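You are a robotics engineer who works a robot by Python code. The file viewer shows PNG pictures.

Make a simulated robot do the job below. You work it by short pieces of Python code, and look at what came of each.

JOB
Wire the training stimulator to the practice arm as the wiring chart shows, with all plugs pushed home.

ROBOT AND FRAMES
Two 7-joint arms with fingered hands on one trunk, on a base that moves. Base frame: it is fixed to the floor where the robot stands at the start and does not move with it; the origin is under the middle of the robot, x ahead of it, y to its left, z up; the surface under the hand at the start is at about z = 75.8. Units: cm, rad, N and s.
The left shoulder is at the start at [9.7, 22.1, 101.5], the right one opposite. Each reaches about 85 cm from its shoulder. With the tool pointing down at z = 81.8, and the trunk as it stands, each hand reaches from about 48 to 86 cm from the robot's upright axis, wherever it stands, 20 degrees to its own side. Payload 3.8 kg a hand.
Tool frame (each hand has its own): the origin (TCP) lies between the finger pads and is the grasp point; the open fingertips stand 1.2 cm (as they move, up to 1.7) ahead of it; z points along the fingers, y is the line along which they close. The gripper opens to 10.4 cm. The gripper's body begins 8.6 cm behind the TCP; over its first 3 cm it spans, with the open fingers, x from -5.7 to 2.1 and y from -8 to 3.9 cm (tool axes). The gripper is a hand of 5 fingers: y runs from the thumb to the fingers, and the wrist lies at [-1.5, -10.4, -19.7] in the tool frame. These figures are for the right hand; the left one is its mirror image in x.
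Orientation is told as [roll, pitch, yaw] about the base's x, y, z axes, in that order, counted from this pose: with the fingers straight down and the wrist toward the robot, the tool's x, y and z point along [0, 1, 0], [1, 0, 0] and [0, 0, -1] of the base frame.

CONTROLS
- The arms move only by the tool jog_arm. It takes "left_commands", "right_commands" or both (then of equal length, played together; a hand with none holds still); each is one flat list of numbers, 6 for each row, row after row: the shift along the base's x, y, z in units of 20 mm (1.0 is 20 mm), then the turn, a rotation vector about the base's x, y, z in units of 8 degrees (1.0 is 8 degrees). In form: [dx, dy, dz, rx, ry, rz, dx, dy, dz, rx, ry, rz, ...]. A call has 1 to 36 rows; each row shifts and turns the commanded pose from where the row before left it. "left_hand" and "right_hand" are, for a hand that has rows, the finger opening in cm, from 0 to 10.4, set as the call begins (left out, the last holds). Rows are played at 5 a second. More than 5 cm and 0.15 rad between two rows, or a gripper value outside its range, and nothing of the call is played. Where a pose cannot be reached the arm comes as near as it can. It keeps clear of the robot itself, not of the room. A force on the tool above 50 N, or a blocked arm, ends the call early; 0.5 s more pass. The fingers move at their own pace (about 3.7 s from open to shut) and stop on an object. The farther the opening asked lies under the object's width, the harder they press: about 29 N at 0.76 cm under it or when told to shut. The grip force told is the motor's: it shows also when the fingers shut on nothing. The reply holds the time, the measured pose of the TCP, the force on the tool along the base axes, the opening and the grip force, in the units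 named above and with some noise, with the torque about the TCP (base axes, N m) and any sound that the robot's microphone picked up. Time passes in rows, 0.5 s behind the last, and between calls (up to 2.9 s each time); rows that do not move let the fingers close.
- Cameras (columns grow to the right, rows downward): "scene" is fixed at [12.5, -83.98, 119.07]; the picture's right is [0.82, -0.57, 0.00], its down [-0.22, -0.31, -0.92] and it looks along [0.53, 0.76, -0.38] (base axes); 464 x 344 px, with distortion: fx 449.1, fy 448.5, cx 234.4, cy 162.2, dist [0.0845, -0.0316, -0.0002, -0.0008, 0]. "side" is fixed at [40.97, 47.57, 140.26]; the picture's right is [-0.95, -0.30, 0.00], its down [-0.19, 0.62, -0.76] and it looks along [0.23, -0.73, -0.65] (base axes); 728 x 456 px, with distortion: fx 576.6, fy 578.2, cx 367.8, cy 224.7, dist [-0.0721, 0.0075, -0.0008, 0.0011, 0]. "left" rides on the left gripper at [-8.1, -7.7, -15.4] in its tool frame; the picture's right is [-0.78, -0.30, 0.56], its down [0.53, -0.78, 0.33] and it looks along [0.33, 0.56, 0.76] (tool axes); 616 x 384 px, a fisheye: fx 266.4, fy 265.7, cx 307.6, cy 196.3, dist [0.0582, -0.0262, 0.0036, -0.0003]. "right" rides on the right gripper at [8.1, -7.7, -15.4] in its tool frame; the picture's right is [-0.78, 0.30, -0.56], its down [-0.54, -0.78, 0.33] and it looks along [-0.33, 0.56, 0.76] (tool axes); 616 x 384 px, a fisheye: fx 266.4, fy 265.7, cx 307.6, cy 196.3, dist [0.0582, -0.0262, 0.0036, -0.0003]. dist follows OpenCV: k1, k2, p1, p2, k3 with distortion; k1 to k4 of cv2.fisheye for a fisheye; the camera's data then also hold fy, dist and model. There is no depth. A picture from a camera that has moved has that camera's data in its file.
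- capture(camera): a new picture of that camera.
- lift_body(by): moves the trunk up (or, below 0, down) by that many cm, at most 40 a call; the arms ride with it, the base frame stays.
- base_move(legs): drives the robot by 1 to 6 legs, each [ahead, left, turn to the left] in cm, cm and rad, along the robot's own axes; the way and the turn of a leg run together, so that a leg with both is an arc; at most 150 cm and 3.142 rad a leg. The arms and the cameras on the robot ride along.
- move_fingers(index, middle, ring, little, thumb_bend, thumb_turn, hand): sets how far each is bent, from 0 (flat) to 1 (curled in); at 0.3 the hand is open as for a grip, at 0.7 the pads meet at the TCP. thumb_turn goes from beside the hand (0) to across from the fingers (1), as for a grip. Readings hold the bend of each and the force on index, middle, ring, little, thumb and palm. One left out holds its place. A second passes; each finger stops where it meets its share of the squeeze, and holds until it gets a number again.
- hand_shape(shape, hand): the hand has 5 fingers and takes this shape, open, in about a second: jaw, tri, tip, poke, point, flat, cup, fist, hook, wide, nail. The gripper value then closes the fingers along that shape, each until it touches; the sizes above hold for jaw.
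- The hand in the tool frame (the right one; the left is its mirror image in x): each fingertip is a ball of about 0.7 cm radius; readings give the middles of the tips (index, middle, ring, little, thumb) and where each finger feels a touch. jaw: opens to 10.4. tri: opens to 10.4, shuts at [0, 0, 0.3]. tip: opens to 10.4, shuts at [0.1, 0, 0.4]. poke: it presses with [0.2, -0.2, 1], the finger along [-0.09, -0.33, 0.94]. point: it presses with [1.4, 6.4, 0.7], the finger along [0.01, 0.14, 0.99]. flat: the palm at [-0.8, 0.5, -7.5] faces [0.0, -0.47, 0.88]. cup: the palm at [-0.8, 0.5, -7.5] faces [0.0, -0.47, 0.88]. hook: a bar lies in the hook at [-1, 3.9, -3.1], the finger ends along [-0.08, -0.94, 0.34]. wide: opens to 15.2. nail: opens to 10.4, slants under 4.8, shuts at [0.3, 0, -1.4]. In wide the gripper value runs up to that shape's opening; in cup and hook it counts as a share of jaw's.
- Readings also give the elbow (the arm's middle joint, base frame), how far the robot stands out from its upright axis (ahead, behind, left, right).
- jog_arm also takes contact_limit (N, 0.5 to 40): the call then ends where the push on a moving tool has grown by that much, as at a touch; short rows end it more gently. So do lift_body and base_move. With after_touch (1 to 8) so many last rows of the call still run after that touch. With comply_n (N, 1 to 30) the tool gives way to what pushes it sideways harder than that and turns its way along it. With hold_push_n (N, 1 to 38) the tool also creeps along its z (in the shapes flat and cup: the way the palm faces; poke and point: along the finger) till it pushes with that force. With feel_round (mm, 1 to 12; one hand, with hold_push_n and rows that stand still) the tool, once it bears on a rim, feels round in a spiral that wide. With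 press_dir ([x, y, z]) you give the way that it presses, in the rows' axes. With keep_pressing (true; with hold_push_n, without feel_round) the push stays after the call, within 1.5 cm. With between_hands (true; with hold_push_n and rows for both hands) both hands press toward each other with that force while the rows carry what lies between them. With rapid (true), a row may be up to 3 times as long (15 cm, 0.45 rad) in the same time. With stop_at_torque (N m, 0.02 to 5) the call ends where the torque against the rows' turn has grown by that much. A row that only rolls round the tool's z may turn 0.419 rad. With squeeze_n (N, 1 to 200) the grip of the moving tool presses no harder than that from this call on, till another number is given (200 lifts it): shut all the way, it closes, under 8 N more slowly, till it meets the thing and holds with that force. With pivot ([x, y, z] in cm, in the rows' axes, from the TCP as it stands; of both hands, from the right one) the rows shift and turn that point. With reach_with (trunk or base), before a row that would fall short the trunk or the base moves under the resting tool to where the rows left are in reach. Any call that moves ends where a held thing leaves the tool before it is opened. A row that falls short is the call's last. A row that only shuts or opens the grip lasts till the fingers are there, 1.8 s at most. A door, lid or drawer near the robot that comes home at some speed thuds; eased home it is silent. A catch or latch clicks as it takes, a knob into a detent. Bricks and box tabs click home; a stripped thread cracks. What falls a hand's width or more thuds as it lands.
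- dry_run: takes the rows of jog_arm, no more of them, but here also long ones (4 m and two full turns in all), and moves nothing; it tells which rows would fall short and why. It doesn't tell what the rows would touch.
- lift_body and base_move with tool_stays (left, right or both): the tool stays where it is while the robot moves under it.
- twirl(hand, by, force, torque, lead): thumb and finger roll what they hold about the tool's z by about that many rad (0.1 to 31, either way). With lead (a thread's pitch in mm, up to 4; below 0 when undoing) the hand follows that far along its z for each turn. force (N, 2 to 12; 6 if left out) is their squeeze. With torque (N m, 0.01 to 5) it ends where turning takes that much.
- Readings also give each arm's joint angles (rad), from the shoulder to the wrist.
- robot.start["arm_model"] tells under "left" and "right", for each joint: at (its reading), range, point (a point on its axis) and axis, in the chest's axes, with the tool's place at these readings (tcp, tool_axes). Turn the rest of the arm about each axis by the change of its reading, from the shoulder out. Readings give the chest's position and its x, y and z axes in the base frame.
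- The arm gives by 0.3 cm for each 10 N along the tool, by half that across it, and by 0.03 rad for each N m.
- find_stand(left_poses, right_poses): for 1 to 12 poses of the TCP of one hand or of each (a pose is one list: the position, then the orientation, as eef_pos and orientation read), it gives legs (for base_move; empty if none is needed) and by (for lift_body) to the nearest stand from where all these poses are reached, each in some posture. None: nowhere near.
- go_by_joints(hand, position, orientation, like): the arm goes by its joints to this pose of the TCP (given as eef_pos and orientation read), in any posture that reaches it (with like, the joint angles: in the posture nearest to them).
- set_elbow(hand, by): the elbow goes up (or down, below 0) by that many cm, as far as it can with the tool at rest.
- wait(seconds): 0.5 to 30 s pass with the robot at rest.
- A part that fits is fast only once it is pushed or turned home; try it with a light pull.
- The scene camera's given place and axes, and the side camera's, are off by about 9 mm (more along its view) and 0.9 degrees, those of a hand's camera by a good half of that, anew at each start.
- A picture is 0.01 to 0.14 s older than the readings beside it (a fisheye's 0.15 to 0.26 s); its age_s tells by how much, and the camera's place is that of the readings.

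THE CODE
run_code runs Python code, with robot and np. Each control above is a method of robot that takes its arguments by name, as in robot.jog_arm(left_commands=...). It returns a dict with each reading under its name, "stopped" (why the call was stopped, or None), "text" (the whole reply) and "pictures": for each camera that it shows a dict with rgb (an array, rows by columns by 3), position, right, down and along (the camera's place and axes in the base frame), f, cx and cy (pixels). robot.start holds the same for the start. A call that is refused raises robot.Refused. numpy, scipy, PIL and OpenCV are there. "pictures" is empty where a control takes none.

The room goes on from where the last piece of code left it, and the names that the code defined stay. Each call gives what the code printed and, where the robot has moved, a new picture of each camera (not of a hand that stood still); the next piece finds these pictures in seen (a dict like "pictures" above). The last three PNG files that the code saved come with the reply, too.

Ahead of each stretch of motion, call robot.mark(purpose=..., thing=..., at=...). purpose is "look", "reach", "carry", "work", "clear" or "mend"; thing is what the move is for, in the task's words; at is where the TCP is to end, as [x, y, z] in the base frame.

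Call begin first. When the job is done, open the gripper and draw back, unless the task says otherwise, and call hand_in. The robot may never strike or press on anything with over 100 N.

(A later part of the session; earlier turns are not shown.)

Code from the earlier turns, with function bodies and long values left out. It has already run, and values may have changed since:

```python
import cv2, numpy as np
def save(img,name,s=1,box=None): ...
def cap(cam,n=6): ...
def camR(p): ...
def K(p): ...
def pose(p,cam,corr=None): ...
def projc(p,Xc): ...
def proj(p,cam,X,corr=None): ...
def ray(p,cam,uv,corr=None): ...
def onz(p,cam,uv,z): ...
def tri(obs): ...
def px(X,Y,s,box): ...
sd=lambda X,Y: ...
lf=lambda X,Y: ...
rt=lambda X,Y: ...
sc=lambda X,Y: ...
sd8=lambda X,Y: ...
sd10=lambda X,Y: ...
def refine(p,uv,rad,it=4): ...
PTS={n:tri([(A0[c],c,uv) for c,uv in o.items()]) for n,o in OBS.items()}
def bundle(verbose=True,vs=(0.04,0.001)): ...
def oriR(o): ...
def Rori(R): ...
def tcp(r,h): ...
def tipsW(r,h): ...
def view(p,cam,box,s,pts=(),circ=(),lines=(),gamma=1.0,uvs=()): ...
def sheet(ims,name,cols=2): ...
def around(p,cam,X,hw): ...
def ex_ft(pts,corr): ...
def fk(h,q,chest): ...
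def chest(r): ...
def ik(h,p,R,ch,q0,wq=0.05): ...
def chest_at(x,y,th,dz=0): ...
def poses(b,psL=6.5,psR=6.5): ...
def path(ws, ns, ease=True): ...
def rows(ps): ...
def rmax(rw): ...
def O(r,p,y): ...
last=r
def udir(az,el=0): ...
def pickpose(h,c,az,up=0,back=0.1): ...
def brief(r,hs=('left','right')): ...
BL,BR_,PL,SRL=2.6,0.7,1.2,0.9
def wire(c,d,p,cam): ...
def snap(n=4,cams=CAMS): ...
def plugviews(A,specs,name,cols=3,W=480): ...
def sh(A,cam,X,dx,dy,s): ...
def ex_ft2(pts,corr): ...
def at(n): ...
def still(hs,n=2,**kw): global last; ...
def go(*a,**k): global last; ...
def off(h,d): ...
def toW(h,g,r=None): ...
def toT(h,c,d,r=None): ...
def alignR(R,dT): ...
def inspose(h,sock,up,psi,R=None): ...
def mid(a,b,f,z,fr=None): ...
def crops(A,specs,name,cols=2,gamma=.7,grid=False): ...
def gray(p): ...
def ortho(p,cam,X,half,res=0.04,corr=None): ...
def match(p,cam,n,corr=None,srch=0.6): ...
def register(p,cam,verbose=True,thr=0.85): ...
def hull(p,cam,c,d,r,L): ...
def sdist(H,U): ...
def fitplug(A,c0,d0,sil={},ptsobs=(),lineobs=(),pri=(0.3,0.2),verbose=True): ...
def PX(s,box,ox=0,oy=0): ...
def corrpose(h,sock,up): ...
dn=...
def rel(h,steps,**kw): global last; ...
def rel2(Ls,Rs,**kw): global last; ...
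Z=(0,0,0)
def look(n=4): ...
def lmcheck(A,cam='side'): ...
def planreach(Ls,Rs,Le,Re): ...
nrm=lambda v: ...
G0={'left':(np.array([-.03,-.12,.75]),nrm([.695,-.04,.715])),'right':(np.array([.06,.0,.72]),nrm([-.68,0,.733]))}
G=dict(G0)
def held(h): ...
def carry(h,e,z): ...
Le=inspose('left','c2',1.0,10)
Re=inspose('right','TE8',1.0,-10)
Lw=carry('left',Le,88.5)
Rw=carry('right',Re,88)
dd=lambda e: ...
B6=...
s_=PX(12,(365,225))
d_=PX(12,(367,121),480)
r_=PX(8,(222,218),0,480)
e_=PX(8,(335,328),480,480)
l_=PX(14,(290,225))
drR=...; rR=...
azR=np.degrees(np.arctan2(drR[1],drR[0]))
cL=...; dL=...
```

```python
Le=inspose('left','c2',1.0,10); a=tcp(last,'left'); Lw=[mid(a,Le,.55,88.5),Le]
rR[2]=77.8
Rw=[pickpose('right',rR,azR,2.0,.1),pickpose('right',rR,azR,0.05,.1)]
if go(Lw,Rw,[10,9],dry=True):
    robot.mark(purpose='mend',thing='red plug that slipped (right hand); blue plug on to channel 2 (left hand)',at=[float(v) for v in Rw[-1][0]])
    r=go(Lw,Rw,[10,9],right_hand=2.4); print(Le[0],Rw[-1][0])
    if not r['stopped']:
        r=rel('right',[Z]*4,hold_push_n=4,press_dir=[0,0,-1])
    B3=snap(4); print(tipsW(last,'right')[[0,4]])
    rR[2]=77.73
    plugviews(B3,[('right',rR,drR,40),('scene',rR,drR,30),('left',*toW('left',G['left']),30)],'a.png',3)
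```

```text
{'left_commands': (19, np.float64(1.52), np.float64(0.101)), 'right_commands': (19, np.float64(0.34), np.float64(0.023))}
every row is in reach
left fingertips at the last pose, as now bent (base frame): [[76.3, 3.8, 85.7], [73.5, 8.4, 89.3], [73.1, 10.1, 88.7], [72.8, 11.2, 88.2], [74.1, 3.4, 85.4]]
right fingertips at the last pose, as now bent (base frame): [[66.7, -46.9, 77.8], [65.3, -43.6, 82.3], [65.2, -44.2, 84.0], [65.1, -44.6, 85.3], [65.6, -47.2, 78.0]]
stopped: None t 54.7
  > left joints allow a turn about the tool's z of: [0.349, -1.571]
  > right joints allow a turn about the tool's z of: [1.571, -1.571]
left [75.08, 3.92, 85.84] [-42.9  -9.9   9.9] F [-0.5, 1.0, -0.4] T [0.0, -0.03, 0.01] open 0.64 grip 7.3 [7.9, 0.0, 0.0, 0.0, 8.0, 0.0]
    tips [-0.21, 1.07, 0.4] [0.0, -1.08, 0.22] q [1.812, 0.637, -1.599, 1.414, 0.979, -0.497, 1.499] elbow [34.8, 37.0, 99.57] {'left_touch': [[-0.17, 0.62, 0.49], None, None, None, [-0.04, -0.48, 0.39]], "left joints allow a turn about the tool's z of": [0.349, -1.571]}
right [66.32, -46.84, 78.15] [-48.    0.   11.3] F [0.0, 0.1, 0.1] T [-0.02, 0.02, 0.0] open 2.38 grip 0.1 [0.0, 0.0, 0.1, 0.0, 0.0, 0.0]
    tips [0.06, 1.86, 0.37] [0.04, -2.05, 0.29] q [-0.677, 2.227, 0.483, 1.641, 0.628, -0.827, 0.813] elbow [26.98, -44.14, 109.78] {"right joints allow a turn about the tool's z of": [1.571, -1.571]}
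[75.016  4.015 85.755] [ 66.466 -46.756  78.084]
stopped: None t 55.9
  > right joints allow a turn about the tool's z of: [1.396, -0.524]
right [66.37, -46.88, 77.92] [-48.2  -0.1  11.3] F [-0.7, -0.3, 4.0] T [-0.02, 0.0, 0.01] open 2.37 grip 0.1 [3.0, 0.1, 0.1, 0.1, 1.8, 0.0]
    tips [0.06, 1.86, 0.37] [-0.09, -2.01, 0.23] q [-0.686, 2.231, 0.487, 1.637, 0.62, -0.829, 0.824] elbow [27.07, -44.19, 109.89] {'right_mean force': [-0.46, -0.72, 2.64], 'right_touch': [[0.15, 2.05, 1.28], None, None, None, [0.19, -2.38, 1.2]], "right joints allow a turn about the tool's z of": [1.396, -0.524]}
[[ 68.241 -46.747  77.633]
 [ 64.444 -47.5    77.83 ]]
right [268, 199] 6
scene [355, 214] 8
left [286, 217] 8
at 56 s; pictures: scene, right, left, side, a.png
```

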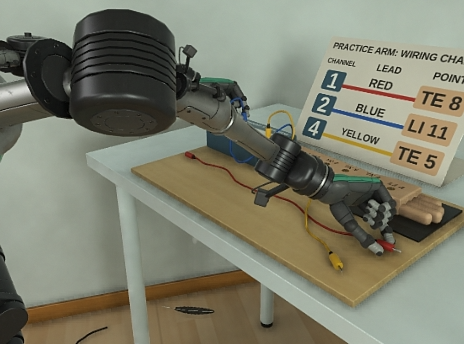

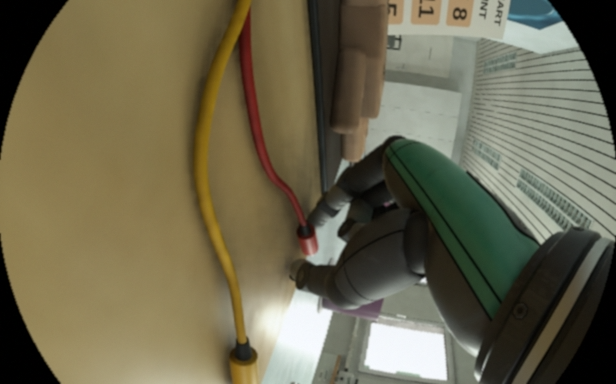

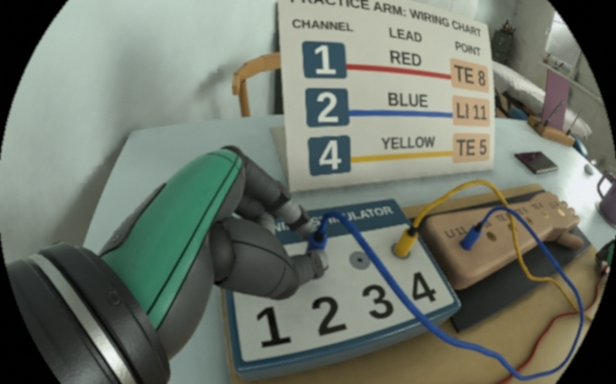

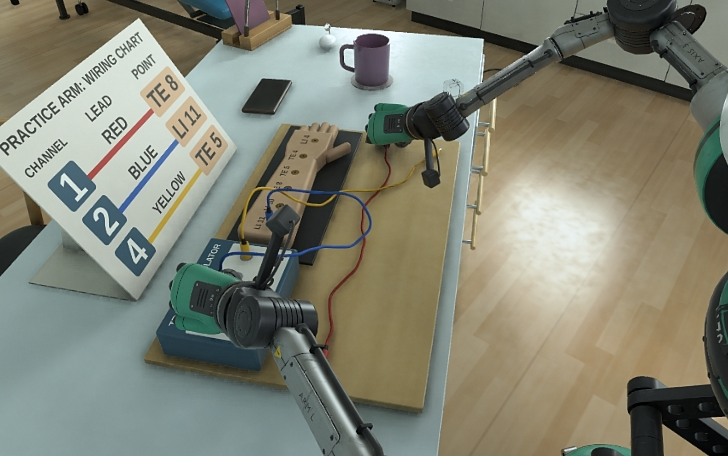

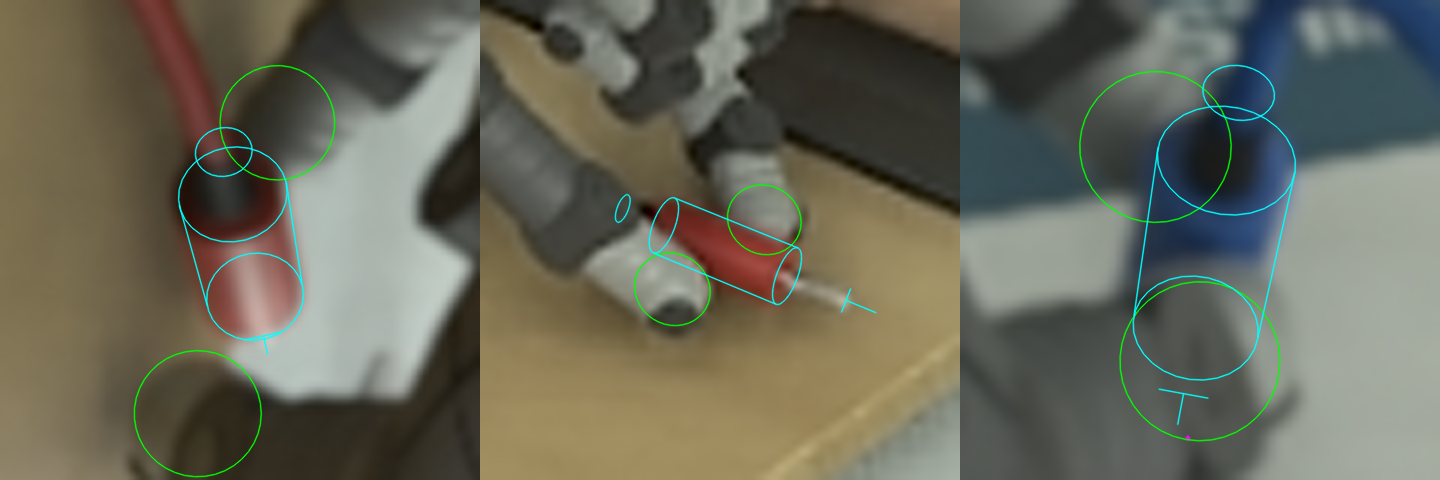

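```python
r=rel('right',[(.12,.03,0)]+[Z]*6,hold_push_n=4,press_dir=[0,0,-1],right_hand=0,squeeze_n=6)
print(tipsW(last,'right')[[0,4]])
B4=snap(3,['right','scene'])
plugviews(B4,[('right',rR,drR,30),('scene',rR,drR,30)],'a.png',2)
def held(h): return last[h+'_finger forces'][0]>2.5 and last[h+'_finger forces'][4]>2.5 and np.linalg.norm(np.subtract(last[h+'_fingertips'][0],last[h+'_fingertips'][4]))>1.85
if held('right'):
    G['right']=toT('right',rR,drR); print(G['right'])
    robot.mark(purpose='carry',thing='red plug to TE 8',at=[float(v) for v in Re[0]])
    r=rel('right',[(0,0,.4)]+[(0,0,.8)]*3)
    B5=snap(4,['right','scene'])
    plugviews(B5,[('right',*toW('right',G['right']),30),('scene',*toW('right',G['right']),30)],'b.png',2)
```

```text
stopped: None t 57.8
  > right joints allow a turn about the tool's z of: [1.396, -0.524]
right [66.57, -46.7, 78.07] [-48.2  -0.1  11.5] F [1.6, 0.9, 3.3] T [-0.03, -0.04, 0.05] open 0.26 grip 6.1 [8.8, 0.0, 0.1, 0.0, 6.2, 0.0]
    tips [0.07, 1.08, 0.47] [0.03, -1.17, 0.32] q [-0.686, 2.234, 0.49, 1.632, 0.625, -0.826, 0.822] elbow [27.05, -44.26, 109.97] {'right_mean force': [1.11, 0.57, 4.25], 'right_touch': [[0.29, 0.79, 0.77], None, None, None, [0.13, -0.58, 0.4]], "right joints allow a turn about the tool's z of": [1.396, -0.524]}
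[[ 67.69  -46.782  77.707]
 [ 65.468 -47.148  77.832]]
right [274, 212] 8
scene [355, 214] 8
(array([-0.01 , -0.114,  0.52 ]), array([-0.662,  0.001,  0.749]))
stopped: None t 59.0
  > right joints allow a turn about the tool's z of: [1.571, -1.571]
right [66.47, -46.85, 80.71] [-48.2  -0.1  11.5] F [-0.3, 0.3, 0.7] T [-0.01, -0.01, 0.01] open 0.41 grip 2.4 [4.0, 0.0, 0.0, 0.1, 3.9, 0.1]
    tips [0.07, 1.08, 0.47] [0.03, -1.17, 0.32] q [-0.611, 2.215, 0.478, 1.658, 0.681, -0.834, 0.75] elbow [25.77, -44.69, 111.06] {'right_touch': [[0.24, 0.58, 0.66], None, None, None, [0.18, -0.67, 0.45]], "right joints allow a turn about the tool's z of": [1.571, -1.571]}
right [277, 212] 8
scene [357, 201] 8
at 59 s; pictures: scene, right, side, a.png, b.png
```

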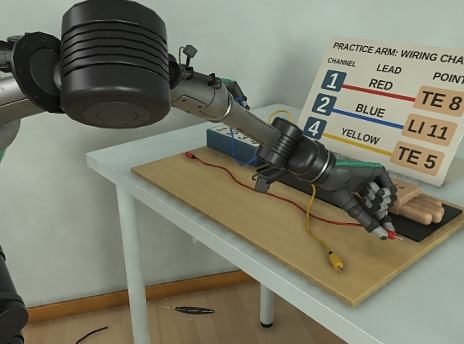

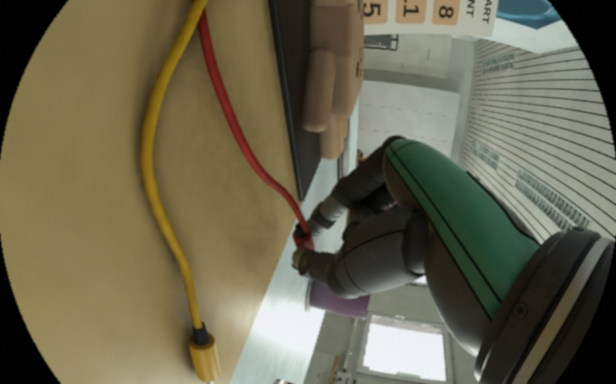

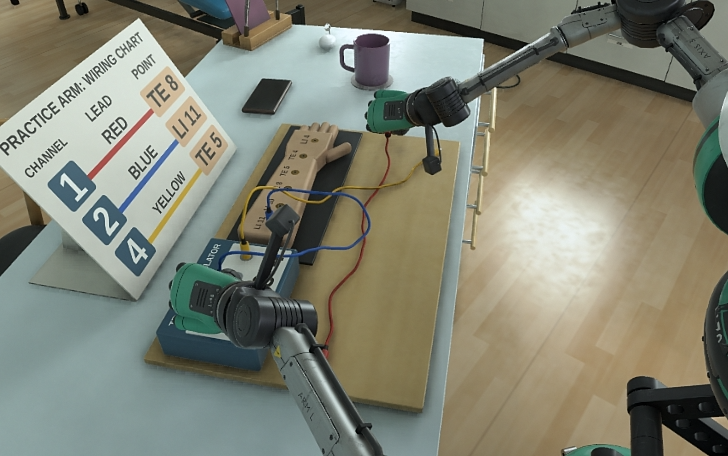

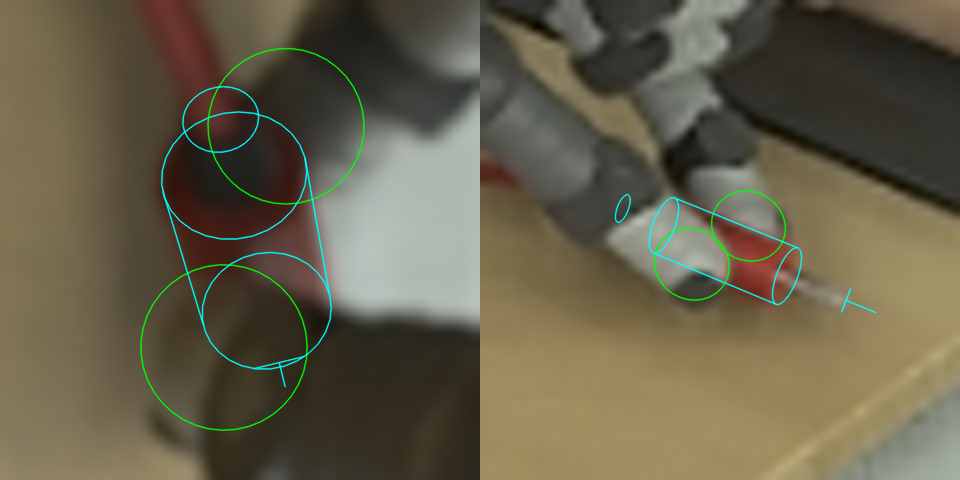

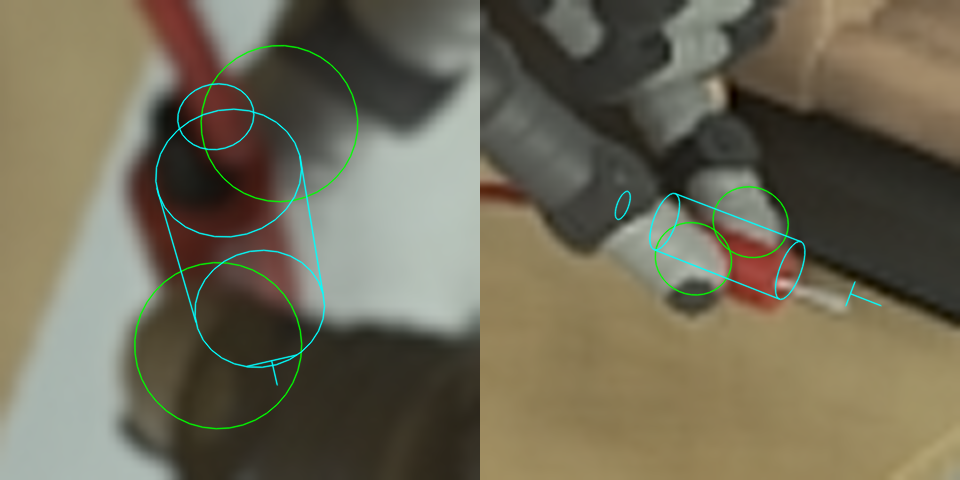

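```python
G['right']=(np.array([.14,-.05,.68]),nrm([-.67,0,.74]))
Re=inspose('right','TE8',1.0,-10); a=tcp(last,'right'); Rw=[mid(a,Re,.45,87.8),Re]
if go(None,Rw,[11,10],dry=True):
    r=go(None,Rw,[11,10],squeeze_n=10); print(Re[0]); brief(r,['left'])
    if not r['stopped']:
        B6=snap(6); r6=dict(last)
        for h in('left','right'): B6[h]=register(B6[h],h)
        cL,dL=toW('left',G['left']); cR,dR=toW('right',G['right'])
        plugviews(B6,[('left',cL,dL,30),('right',cL,dL,30),('scene',cL,dL,20),('right',cR,dR,30),('left',cR,dR,30),('scene',cR,dR,20),('side',cR,dR,20)],'c.png',3)
        crops(B6,[('left',cL,25,14),('right',cL+dn,25,14),('scene',cL+dn*1.5,17,20)],'a.png')
        crops(B6,[('right',cR,25,14),('left',cR+dn,25,14),('scene',cR+dn*1.5,17,20),('side',cR+dn,17,20)],'b.png')
```

```text
{'right_commands': (21, np.float64(1.64), np.float64(0.112))}
every row is in reach
right fingertips at the last pose, as now bent (base frame): [[78.5, -23.3, 84.6], [76.3, -27.7, 88.3], [75.8, -29.4, 87.8], [75.4, -30.5, 87.4], [76.2, -23.1, 84.7]]
stopped: None t 64.3
  > right joints allow a turn about the tool's z of: [0.698, -0.175]
right [77.38, -23.43, 84.76] [ 42.4  -0.3 -10.1] F [-0.2, 0.2, 0.0] T [0.01, 0.0, 0.0] open 0.54 grip 4.3 [4.9, 0.0, 0.0, 0.1, 5.0, 0.0]
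    tips [0.07, 1.08, 0.47] [0.05, -1.16, 0.26] q [-1.121, 2.363, 1.201, 1.058, 2.314, -0.525, 0.337] elbow [32.29, -40.43, 103.92] {'right_touch': [[0.21, 0.57, 0.56], None, None, None, [0.37, -0.76, 0.54]], "right joints allow a turn about the tool's z of": [0.698, -0.175]}
[ 77.361 -23.589  84.94 ]
stopped: None t 64.3
  > right joints allow a turn about the tool's z of: [0.698, -0.175]
left [75.04, 4.12, 85.65] [-42.9  -9.9   9.9] F [-0.2, -0.7, -0.7] T [-0.01, 0.03, -0.02] open 0.57 grip 7.3 [7.2, 0.0, 0.0, 0.0, 7.3, 0.0]
    tips [-0.03, 1.13, 0.51] [-0.1, -1.03, 0.33] q [1.812, 0.637, -1.599, 1.415, 0.976, -0.499, 1.501] elbow [34.8, 37.0, 99.57] {'left_touch': [[-0.17, 0.78, 0.49], None, None, None, [-0.2, -0.51, 0.43]]}
left [0.072 0.114 0.047] [-0.169  0.025  0.021] {'dc1': [0.1, -0.1], 'dc2': [0.2, 0.1], 'dc3': [0.2, -0.1], 'dc4': [-0.3, 0.1], 'tc4': [-0.2, 0.3]}
right [-0.124  0.027  0.084] [0.009 0.092 0.061] {'c2': [0.2, -0.1], 'LI10': [-0.1, 0.0], 'dc1': [-0.0, 0.1], 'dc2': [-0.1, 0.1], 'dc3': [0.1, 0.1], 'dc4': [0.0, 0.1], 'tLI10': [-0.2, -0.1]}
left [285, 215] 8
right [27, 201] 8
scene [224, 96] 12
right [273, 211] 8
left [495, 179] 8
scene [306, 128] 12
side [264, 152] 12
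left [290, 220] 14
right [38, 211] 14
scene [227, 105] 20
right [278, 216] 14
left [496, 189] 14
scene [309, 138] 20
side [268, 160] 20
at 64 s; pictures: scene, right, side, c.png, a.png, b.png
```

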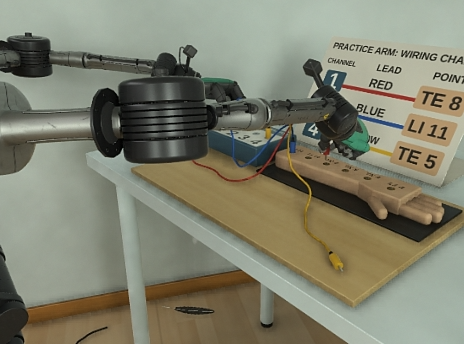

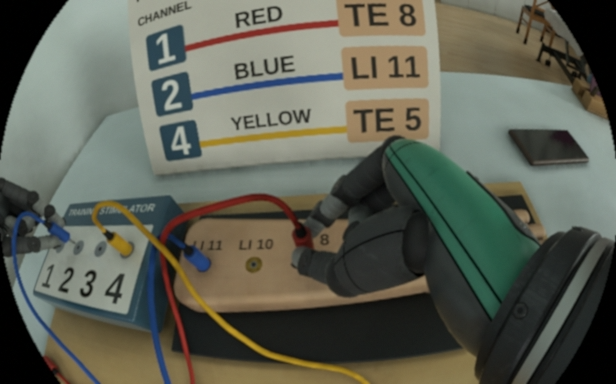

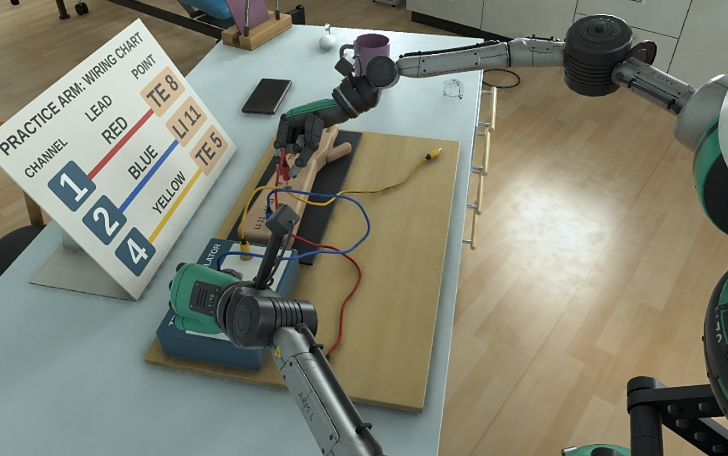

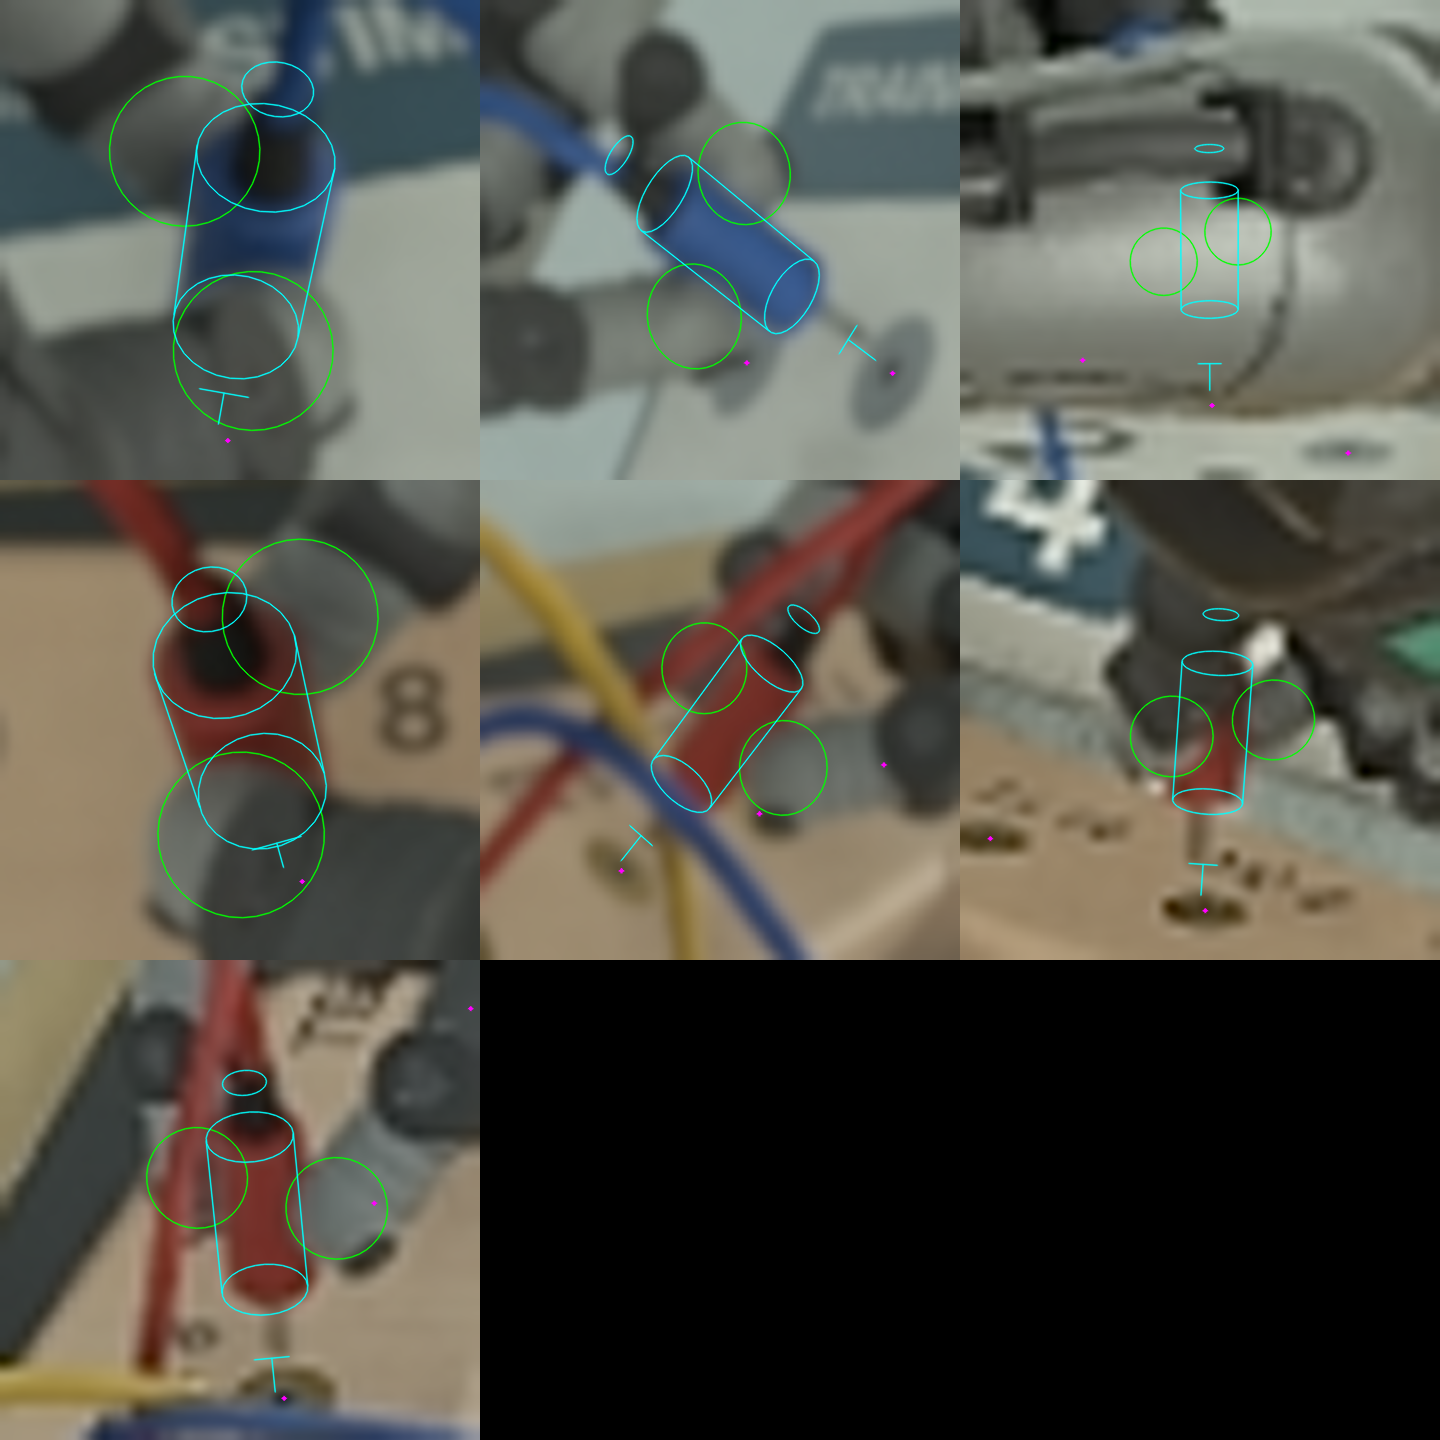

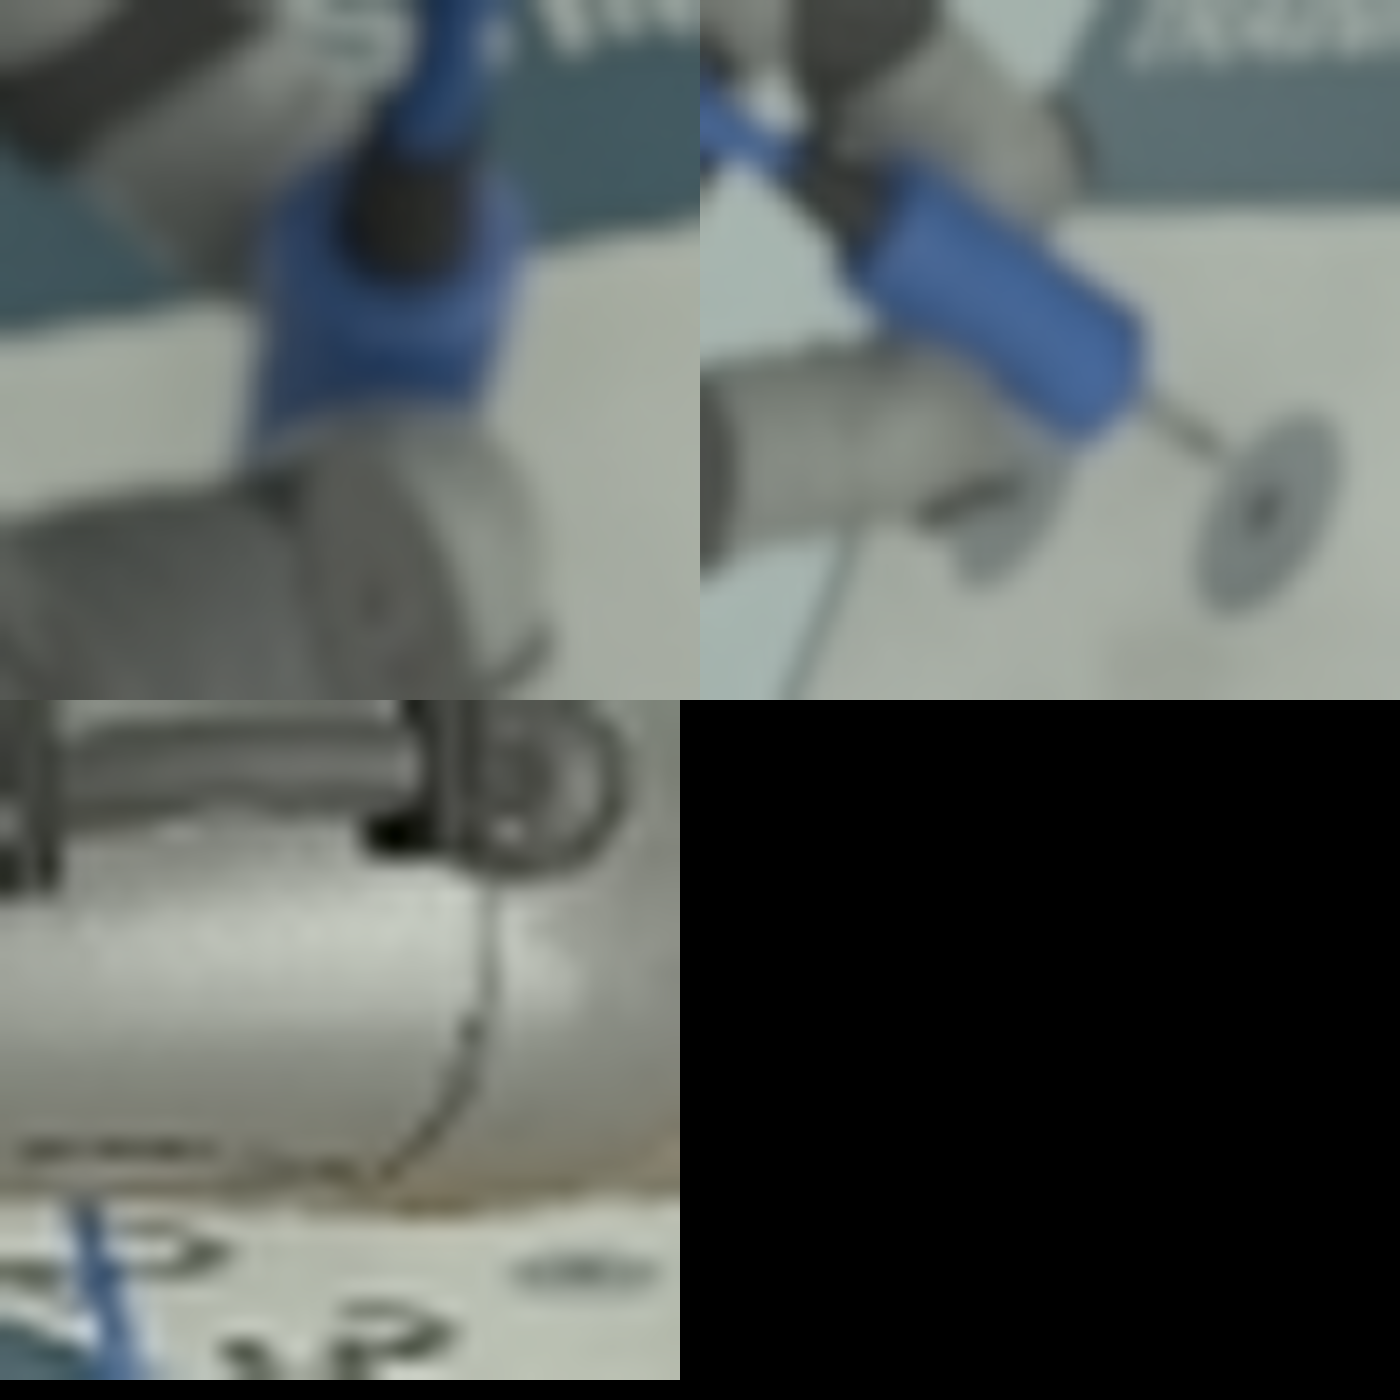

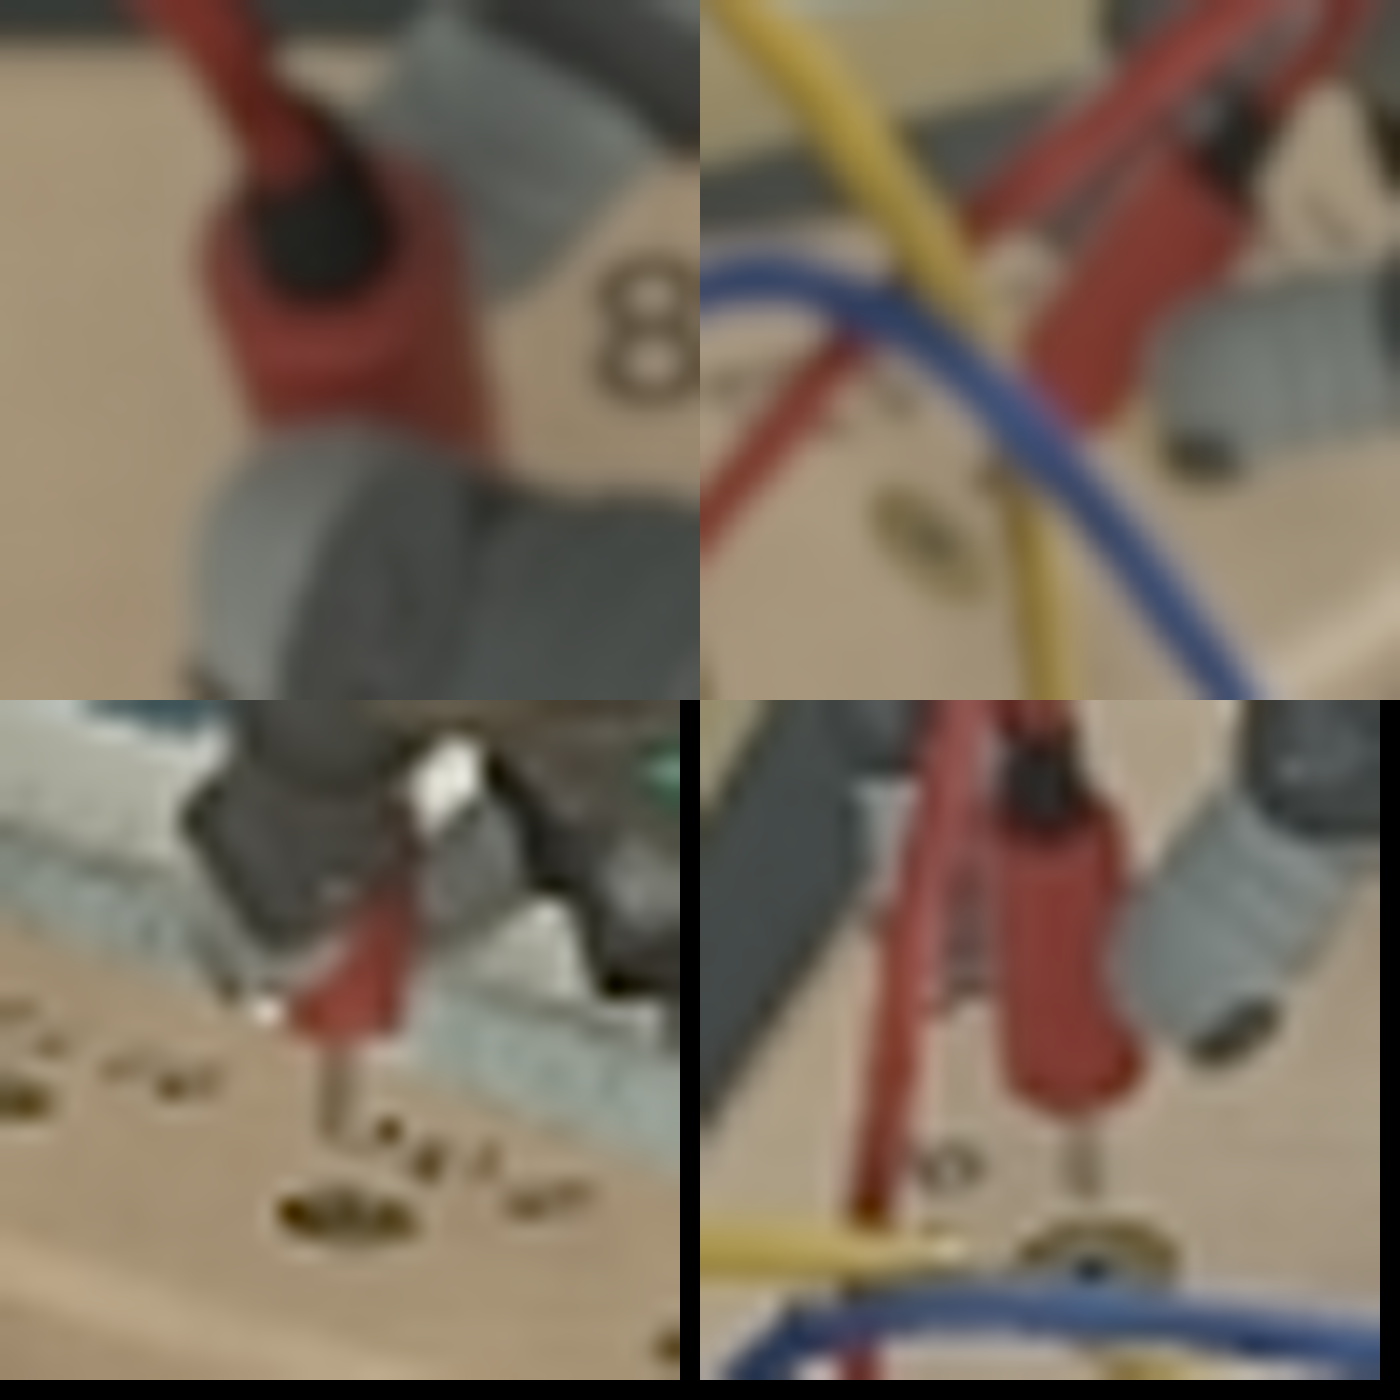

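```python
l_=PX(14,(290,220)); r_=PX(14,(38,211),700)
cL,dL=fitplug(B6,cL,dL,sil={'left':l_((243,450),(255,350),(262,250),(300,172),(505,178),(530,230),(508,320),(482,400)),
 'right':r_((910,155),(960,185),(1050,252),(1120,303),(1145,345),(1125,410),(1075,446),(1010,400),(880,320),(840,265))},
 ptsobs=[('right',BL/2+PL,r_((1225,460))[0],1.0),('left',-BL/2,l_((400,230))[0],1.0)],
 lineobs=[('right',r_((1200,440))[0],.3),('right',r_((795,163))[0],.5),('left',l_((430,140))[0],.5)])
print('L',cL,dL,'tip-socket',cL+dL*(BL/2+PL)-PTS['c2'],toT('left',cL,dL))
r_=PX(14,(278,216)); l_=PX(14,(496,189),700); s_=PX(20,(309,138),0,700); d_=PX(20,(268,160),700,700)
cR,dR=fitplug(B6,cR,dR,sil={'right':r_((420,158),(455,205),(478,320),(503,450),(252,410),(215,320),(197,260),(215,200)),
 'left':l_((1025,350),(1060,295),(1250,230),(1225,272),(1130,395)),'side':d_((1000,1060),(1030,1105),(1075,1116),(1120,1102),(1145,1065),(1122,835))},
 ptsobs=[('right',-BL/2,r_((325,245))[0],1.0),('scene',BL/2+PL,s_((334,1142))[0],np.array([.15,.5])),('side',BL/2+PL,d_((1084,1195))[0],np.array([.2,.5])),('side',-BL/2,d_((1048,820))[0],.5)],
 lineobs=[('scene',s_((345,1025))[0],.25),('left',l_((1265,105))[0],.6),('right',r_((285,165))[0],.6),('side',d_((1036,735))[0],.4)])
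print('R',cR,dR,'tip-socket',cR+dR*(BL/2+PL)-PTS['TE8'],toT('right',cR,dR))
G={'left':toT('left',cL,dL),'right':toT('right',cR,dR)}
okk=go([corrpose('left','c2',.3),corrpose('left','c2',-2.8)],[corrpose('right','TE8',.3),corrpose('right','TE8',-2.8)],[3,8],dry=True)
if okk:
    r=go([corrpose('left','c2',.3)],[corrpose('right','TE8',.3)],[4])
    B7=look(6)
    cL=PTS['c2']+[0,0,2.8]; cR=PTS['TE8']+[0,0,2.8]
    plugviews(B7,[('left',cL,dn,24),('right',cL,dn,24),('scene',cL,dn,20),('right',cR,dn,24),('left',cR,dn,24),('scene',cR,dn,20),('side',cR,dn,20)],'c.png',3)
```

```text
left 8 rms 0.39 bias 0.15
right 10 rms 0.30 bias -0.12
right pt 2.5 [-1.408 -1.156]
left pt -1.3 [0.337 0.201]
right line -0.10
right line 0.04
left line -0.26
sd [0.018 0.015 0.039 0.012 0.01 ]
L [75.174  3.48  85.296] [ 0.069  0.013 -0.998] tip-socket [0.176 0.11  0.801] (array([-0.239, -0.039,  0.704]), array([ 0.678, -0.101,  0.728]))
right 8 rms 0.21 bias 0.15
left 5 rms 0.28 bias -0.47
side 6 rms 0.15 bias -0.11
right pt -1.3 [ 0.218 -0.219]
scene pt 2.5 [ 0.162 -0.404]
side pt 2.5 [ 0.338 -0.14 ]
side pt -1.3 [0.055 0.02 ]
scene line 0.08
left line 0.08
right line 1.63
side line 0.18
sd [0.018 0.012 0.039 0.01  0.012]
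R [ 77.307 -22.92   84.476] [-0.008  0.008 -1.   ] tip-socket [-0.122  0.128  0.947] (array([ 0.17 , -0.164,  0.538]), array([-0.67 , -0.015,  0.743]))
{'left_commands': (11, np.float64(0.5), np.float64(0.024)), 'right_commands': (11, np.float64(0.49), np.float64(0.004))}
every row is in reach
left fingertips at the last pose, as now bent (base frame): [[76.3, 3.7, 81.9], [73.7, 8.5, 85.8], [73.3, 10.1, 85.2], [73.0, 11.3, 84.7], [74.1, 3.5, 81.8]]
right fingertips at the last pose, as now bent (base frame): [[78.6, -23.4, 80.9], [76.3, -27.9, 84.8], [75.9, -29.6, 84.1], [75.5, -30.7, 83.7], [76.3, -23.2, 81.0]]
stopped: None t 65.5
  > left joints allow a turn about the tool's z of: [0.175, -1.396]
  > right joints allow a turn about the tool's z of: [0.698, 0.0]
left [75.05, 4.08, 85.15] [-42.9  -5.8  10.4] F [-0.3, -0.6, -1.0] T [0.0, 0.0, 0.01] open 0.57 grip 7.7 [7.6, 0.1, 0.0, 0.0, 7.6, 0.1]
    tips [-0.03, 1.13, 0.51] [-0.1, -1.03, 0.33] q [1.826, 0.614, -1.607, 1.374, 1.107, -0.531, 1.431] elbow [34.95, 36.5, 100.01] {'left_touch': [[-0.13, 0.72, 0.47], None, None, None, [-0.08, -0.49, 0.46]], "left joints allow a turn about the tool's z of": [0.175, -1.396]}
right [77.42, -23.58, 84.14] [ 42.2  -0.6 -10.2] F [0.2, 0.2, -0.6] T [0.0, 0.02, 0.0] open 0.54 grip 4.5 [5.0, 0.0, 0.0, 0.0, 5.0, 0.0]
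    tips [0.07, 1.08, 0.47] [0.05, -1.16, 0.26] q [-1.134, 2.363, 1.204, 1.054, 2.314, -0.513, 0.323] elbow [32.24, -40.57, 103.54] {'right_touch': [[0.15, 0.57, 0.63], None, None, None, [0.28, -0.73, 0.44]], "right joints allow a turn about the tool's z of": [0.698, 0.0]}
left [291, 222] 10
right [33, 207] 10
scene [224, 98] 12
right [280, 217] 10
left [501, 186] 10
scene [306, 131] 12
side [265, 154] 12
at 66 s; pictures: scene, right, left, side, c.png
```

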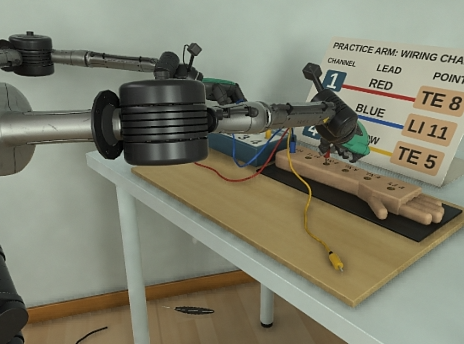

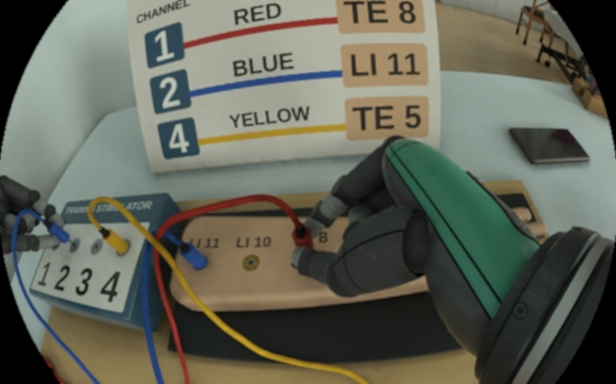

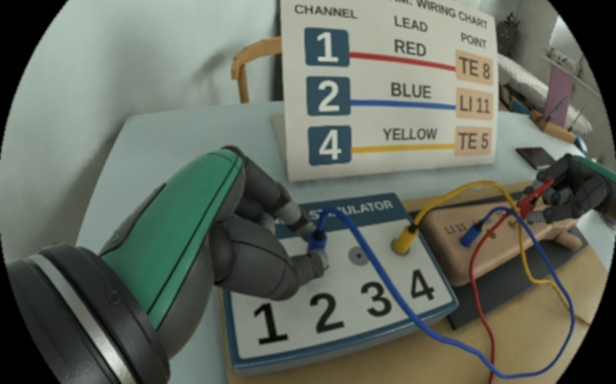

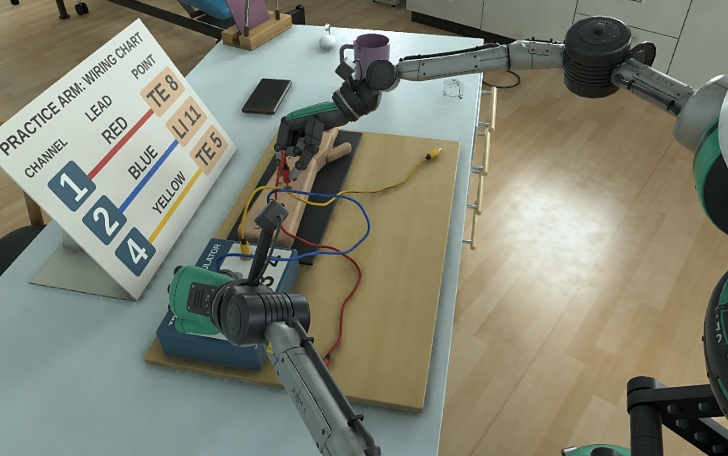

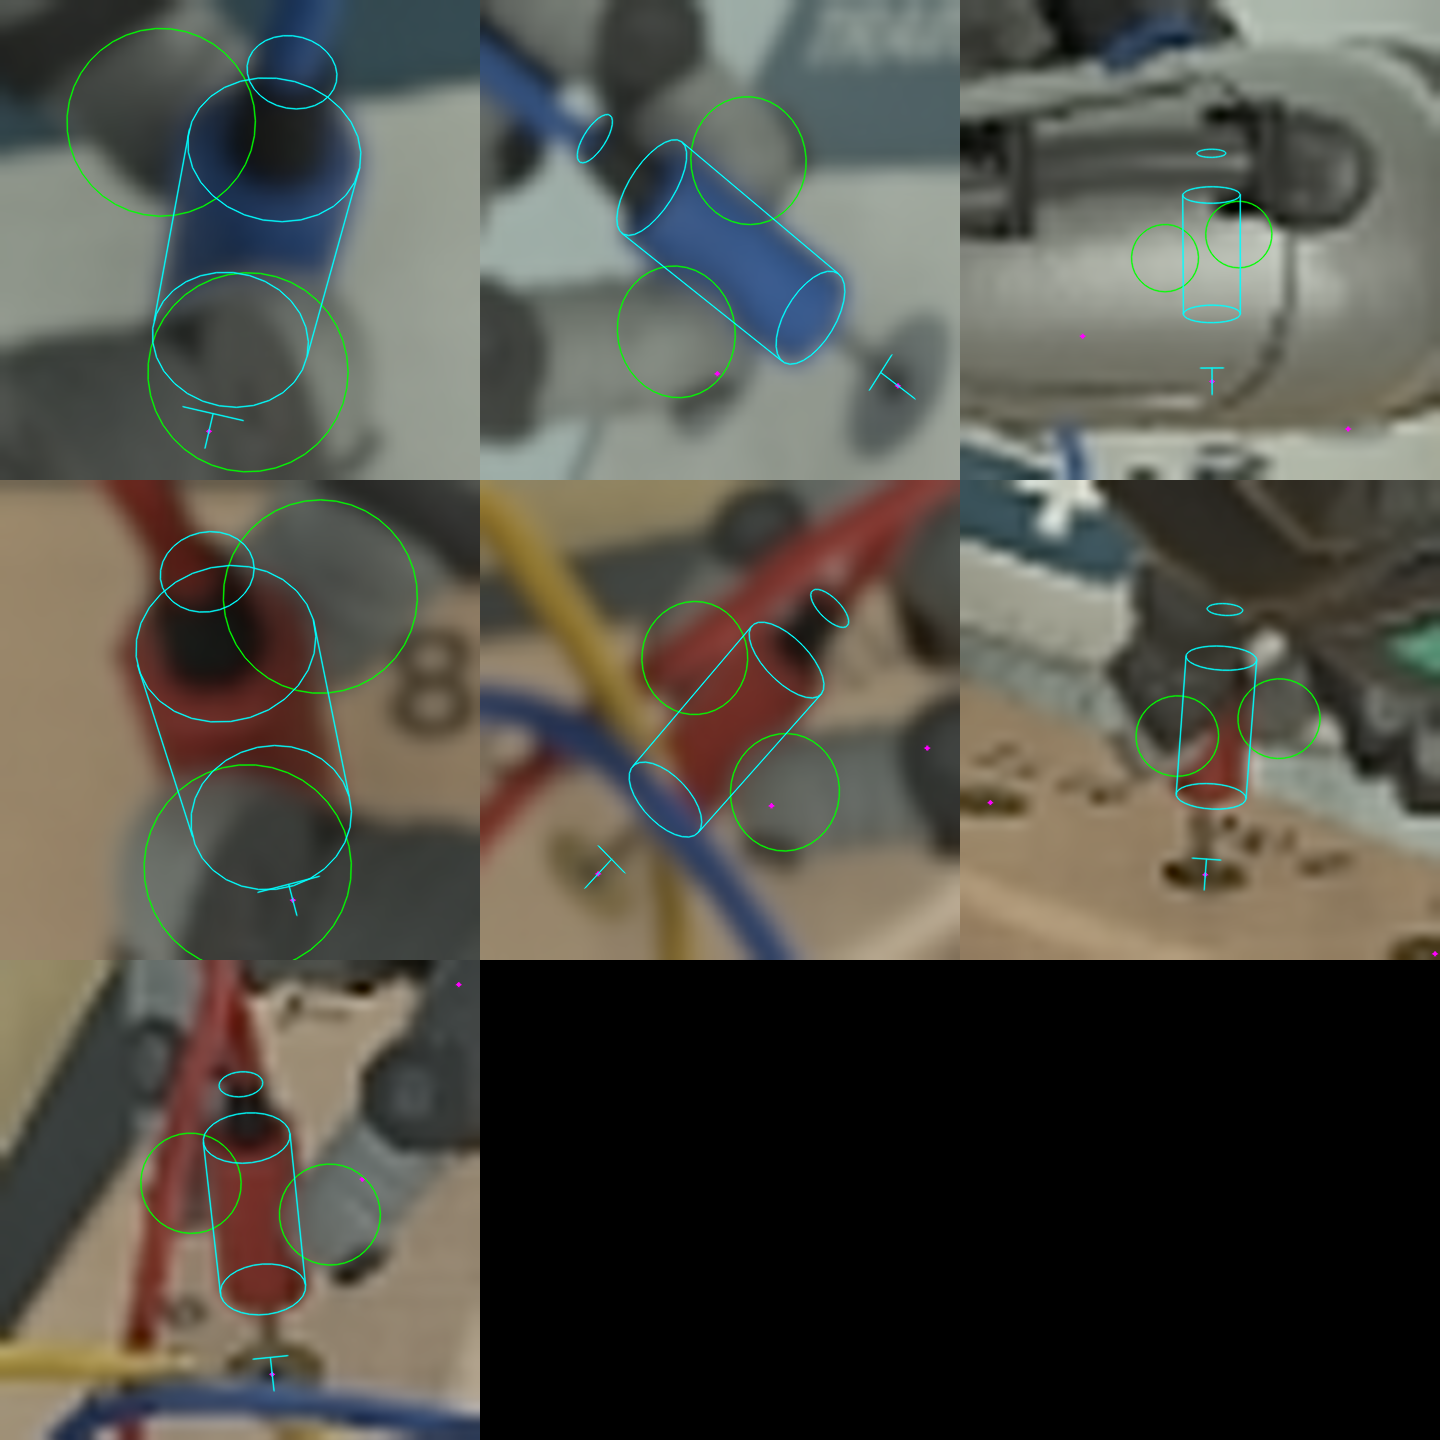

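```python
robot.mark(purpose='work',thing='red plug into TE 8, blue plug into channel 2',at=[float(v) for v in tcp(last,'right')[0]+[0,0,-1.7]])
z0={h:tcp(last,h)[0][2] for h in('left','right')}
r=rel2([(0,0,-.03)]+[(0,0,-.14)]*7,[(.02,-.07,-.03)]+[(0,0,-.14)]*7,contact_limit=4)
B8=look()
cL=PTS['c2']+[0,0,2.8+tcp(last,'left')[0][2]-z0['left']]; cR=PTS['TE8']+[0,0,2.8+tcp(last,'right')[0][2]-z0['right']]; print(cL,cR)
plugviews(B8,[('left',cL,dn,24),('right',cL,dn,24),('side',cR,dn,20),('right',cR,dn,24),('left',cR,dn,24),('scene',cR,dn,20)],'c.png',3)
```

```text
stopped: stopped in row 8 (left hand): the force on the tool changed by as much as was asked; the commanded pose now lies on the row's line, as far along as the tool got t 67.7
  > left joints allow a turn about the tool's z of: [0.175, -1.396]
  > right joints allow a turn about the tool's z of: [0.698, 0.0]
  > stopped in row 8 (left hand): the force on the tool changed by as much as was asked; the commanded pose now lies on the row's line, as far along as the tool got
left [74.93, 3.93, 84.55] [-42.9  -5.7  10.4] F [-0.7, -1.3, -1.0] T [-0.02, -0.01, -0.01] open 0.46 grip 13.5 [13.7, 0.0, 0.0, 0.1, 14.5, 0.0]
    tips [-0.06, 1.14, 0.39] [0.07, -0.95, 0.24] q [1.81, 0.614, -1.604, 1.374, 1.089, -0.525, 1.44] elbow [35.39, 36.41, 99.73] {'left_touch': [[-0.11, 0.68, 0.36], None, None, None, [0.01, -0.59, 0.41]], "left joints allow a turn about the tool's z of": [0.175, -1.396]}
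right [77.37, -23.81, 83.45] [ 42.2  -0.6 -10.2] F [0.5, -0.2, 1.0] T [0.01, -0.03, -0.04] open 0.45 grip 4.9 [5.8, 0.0, 0.0, 0.0, 5.1, 0.0]
    tips [0.07, 1.08, 0.47] [0.03, -1.11, 0.27] q [-1.154, 2.365, 1.213, 1.044, 2.323, -0.508, 0.305] elbow [32.18, -40.57, 103.19] {'right_touch': [[0.21, 0.73, 0.62], None, None, None, [0.35, -0.57, 0.45]], "right joints allow a turn about the tool's z of": [0.698, 0.0]}
[75.17   3.403 84.201] [ 77.409 -23.029  83.14 ]
left [291, 220] 10
right [31, 207] 10
side [266, 158] 12
right [277, 218] 10
left [501, 186] 10
scene [306, 134] 12
at 68 s; pictures: scene, right, left, side, c.png
```

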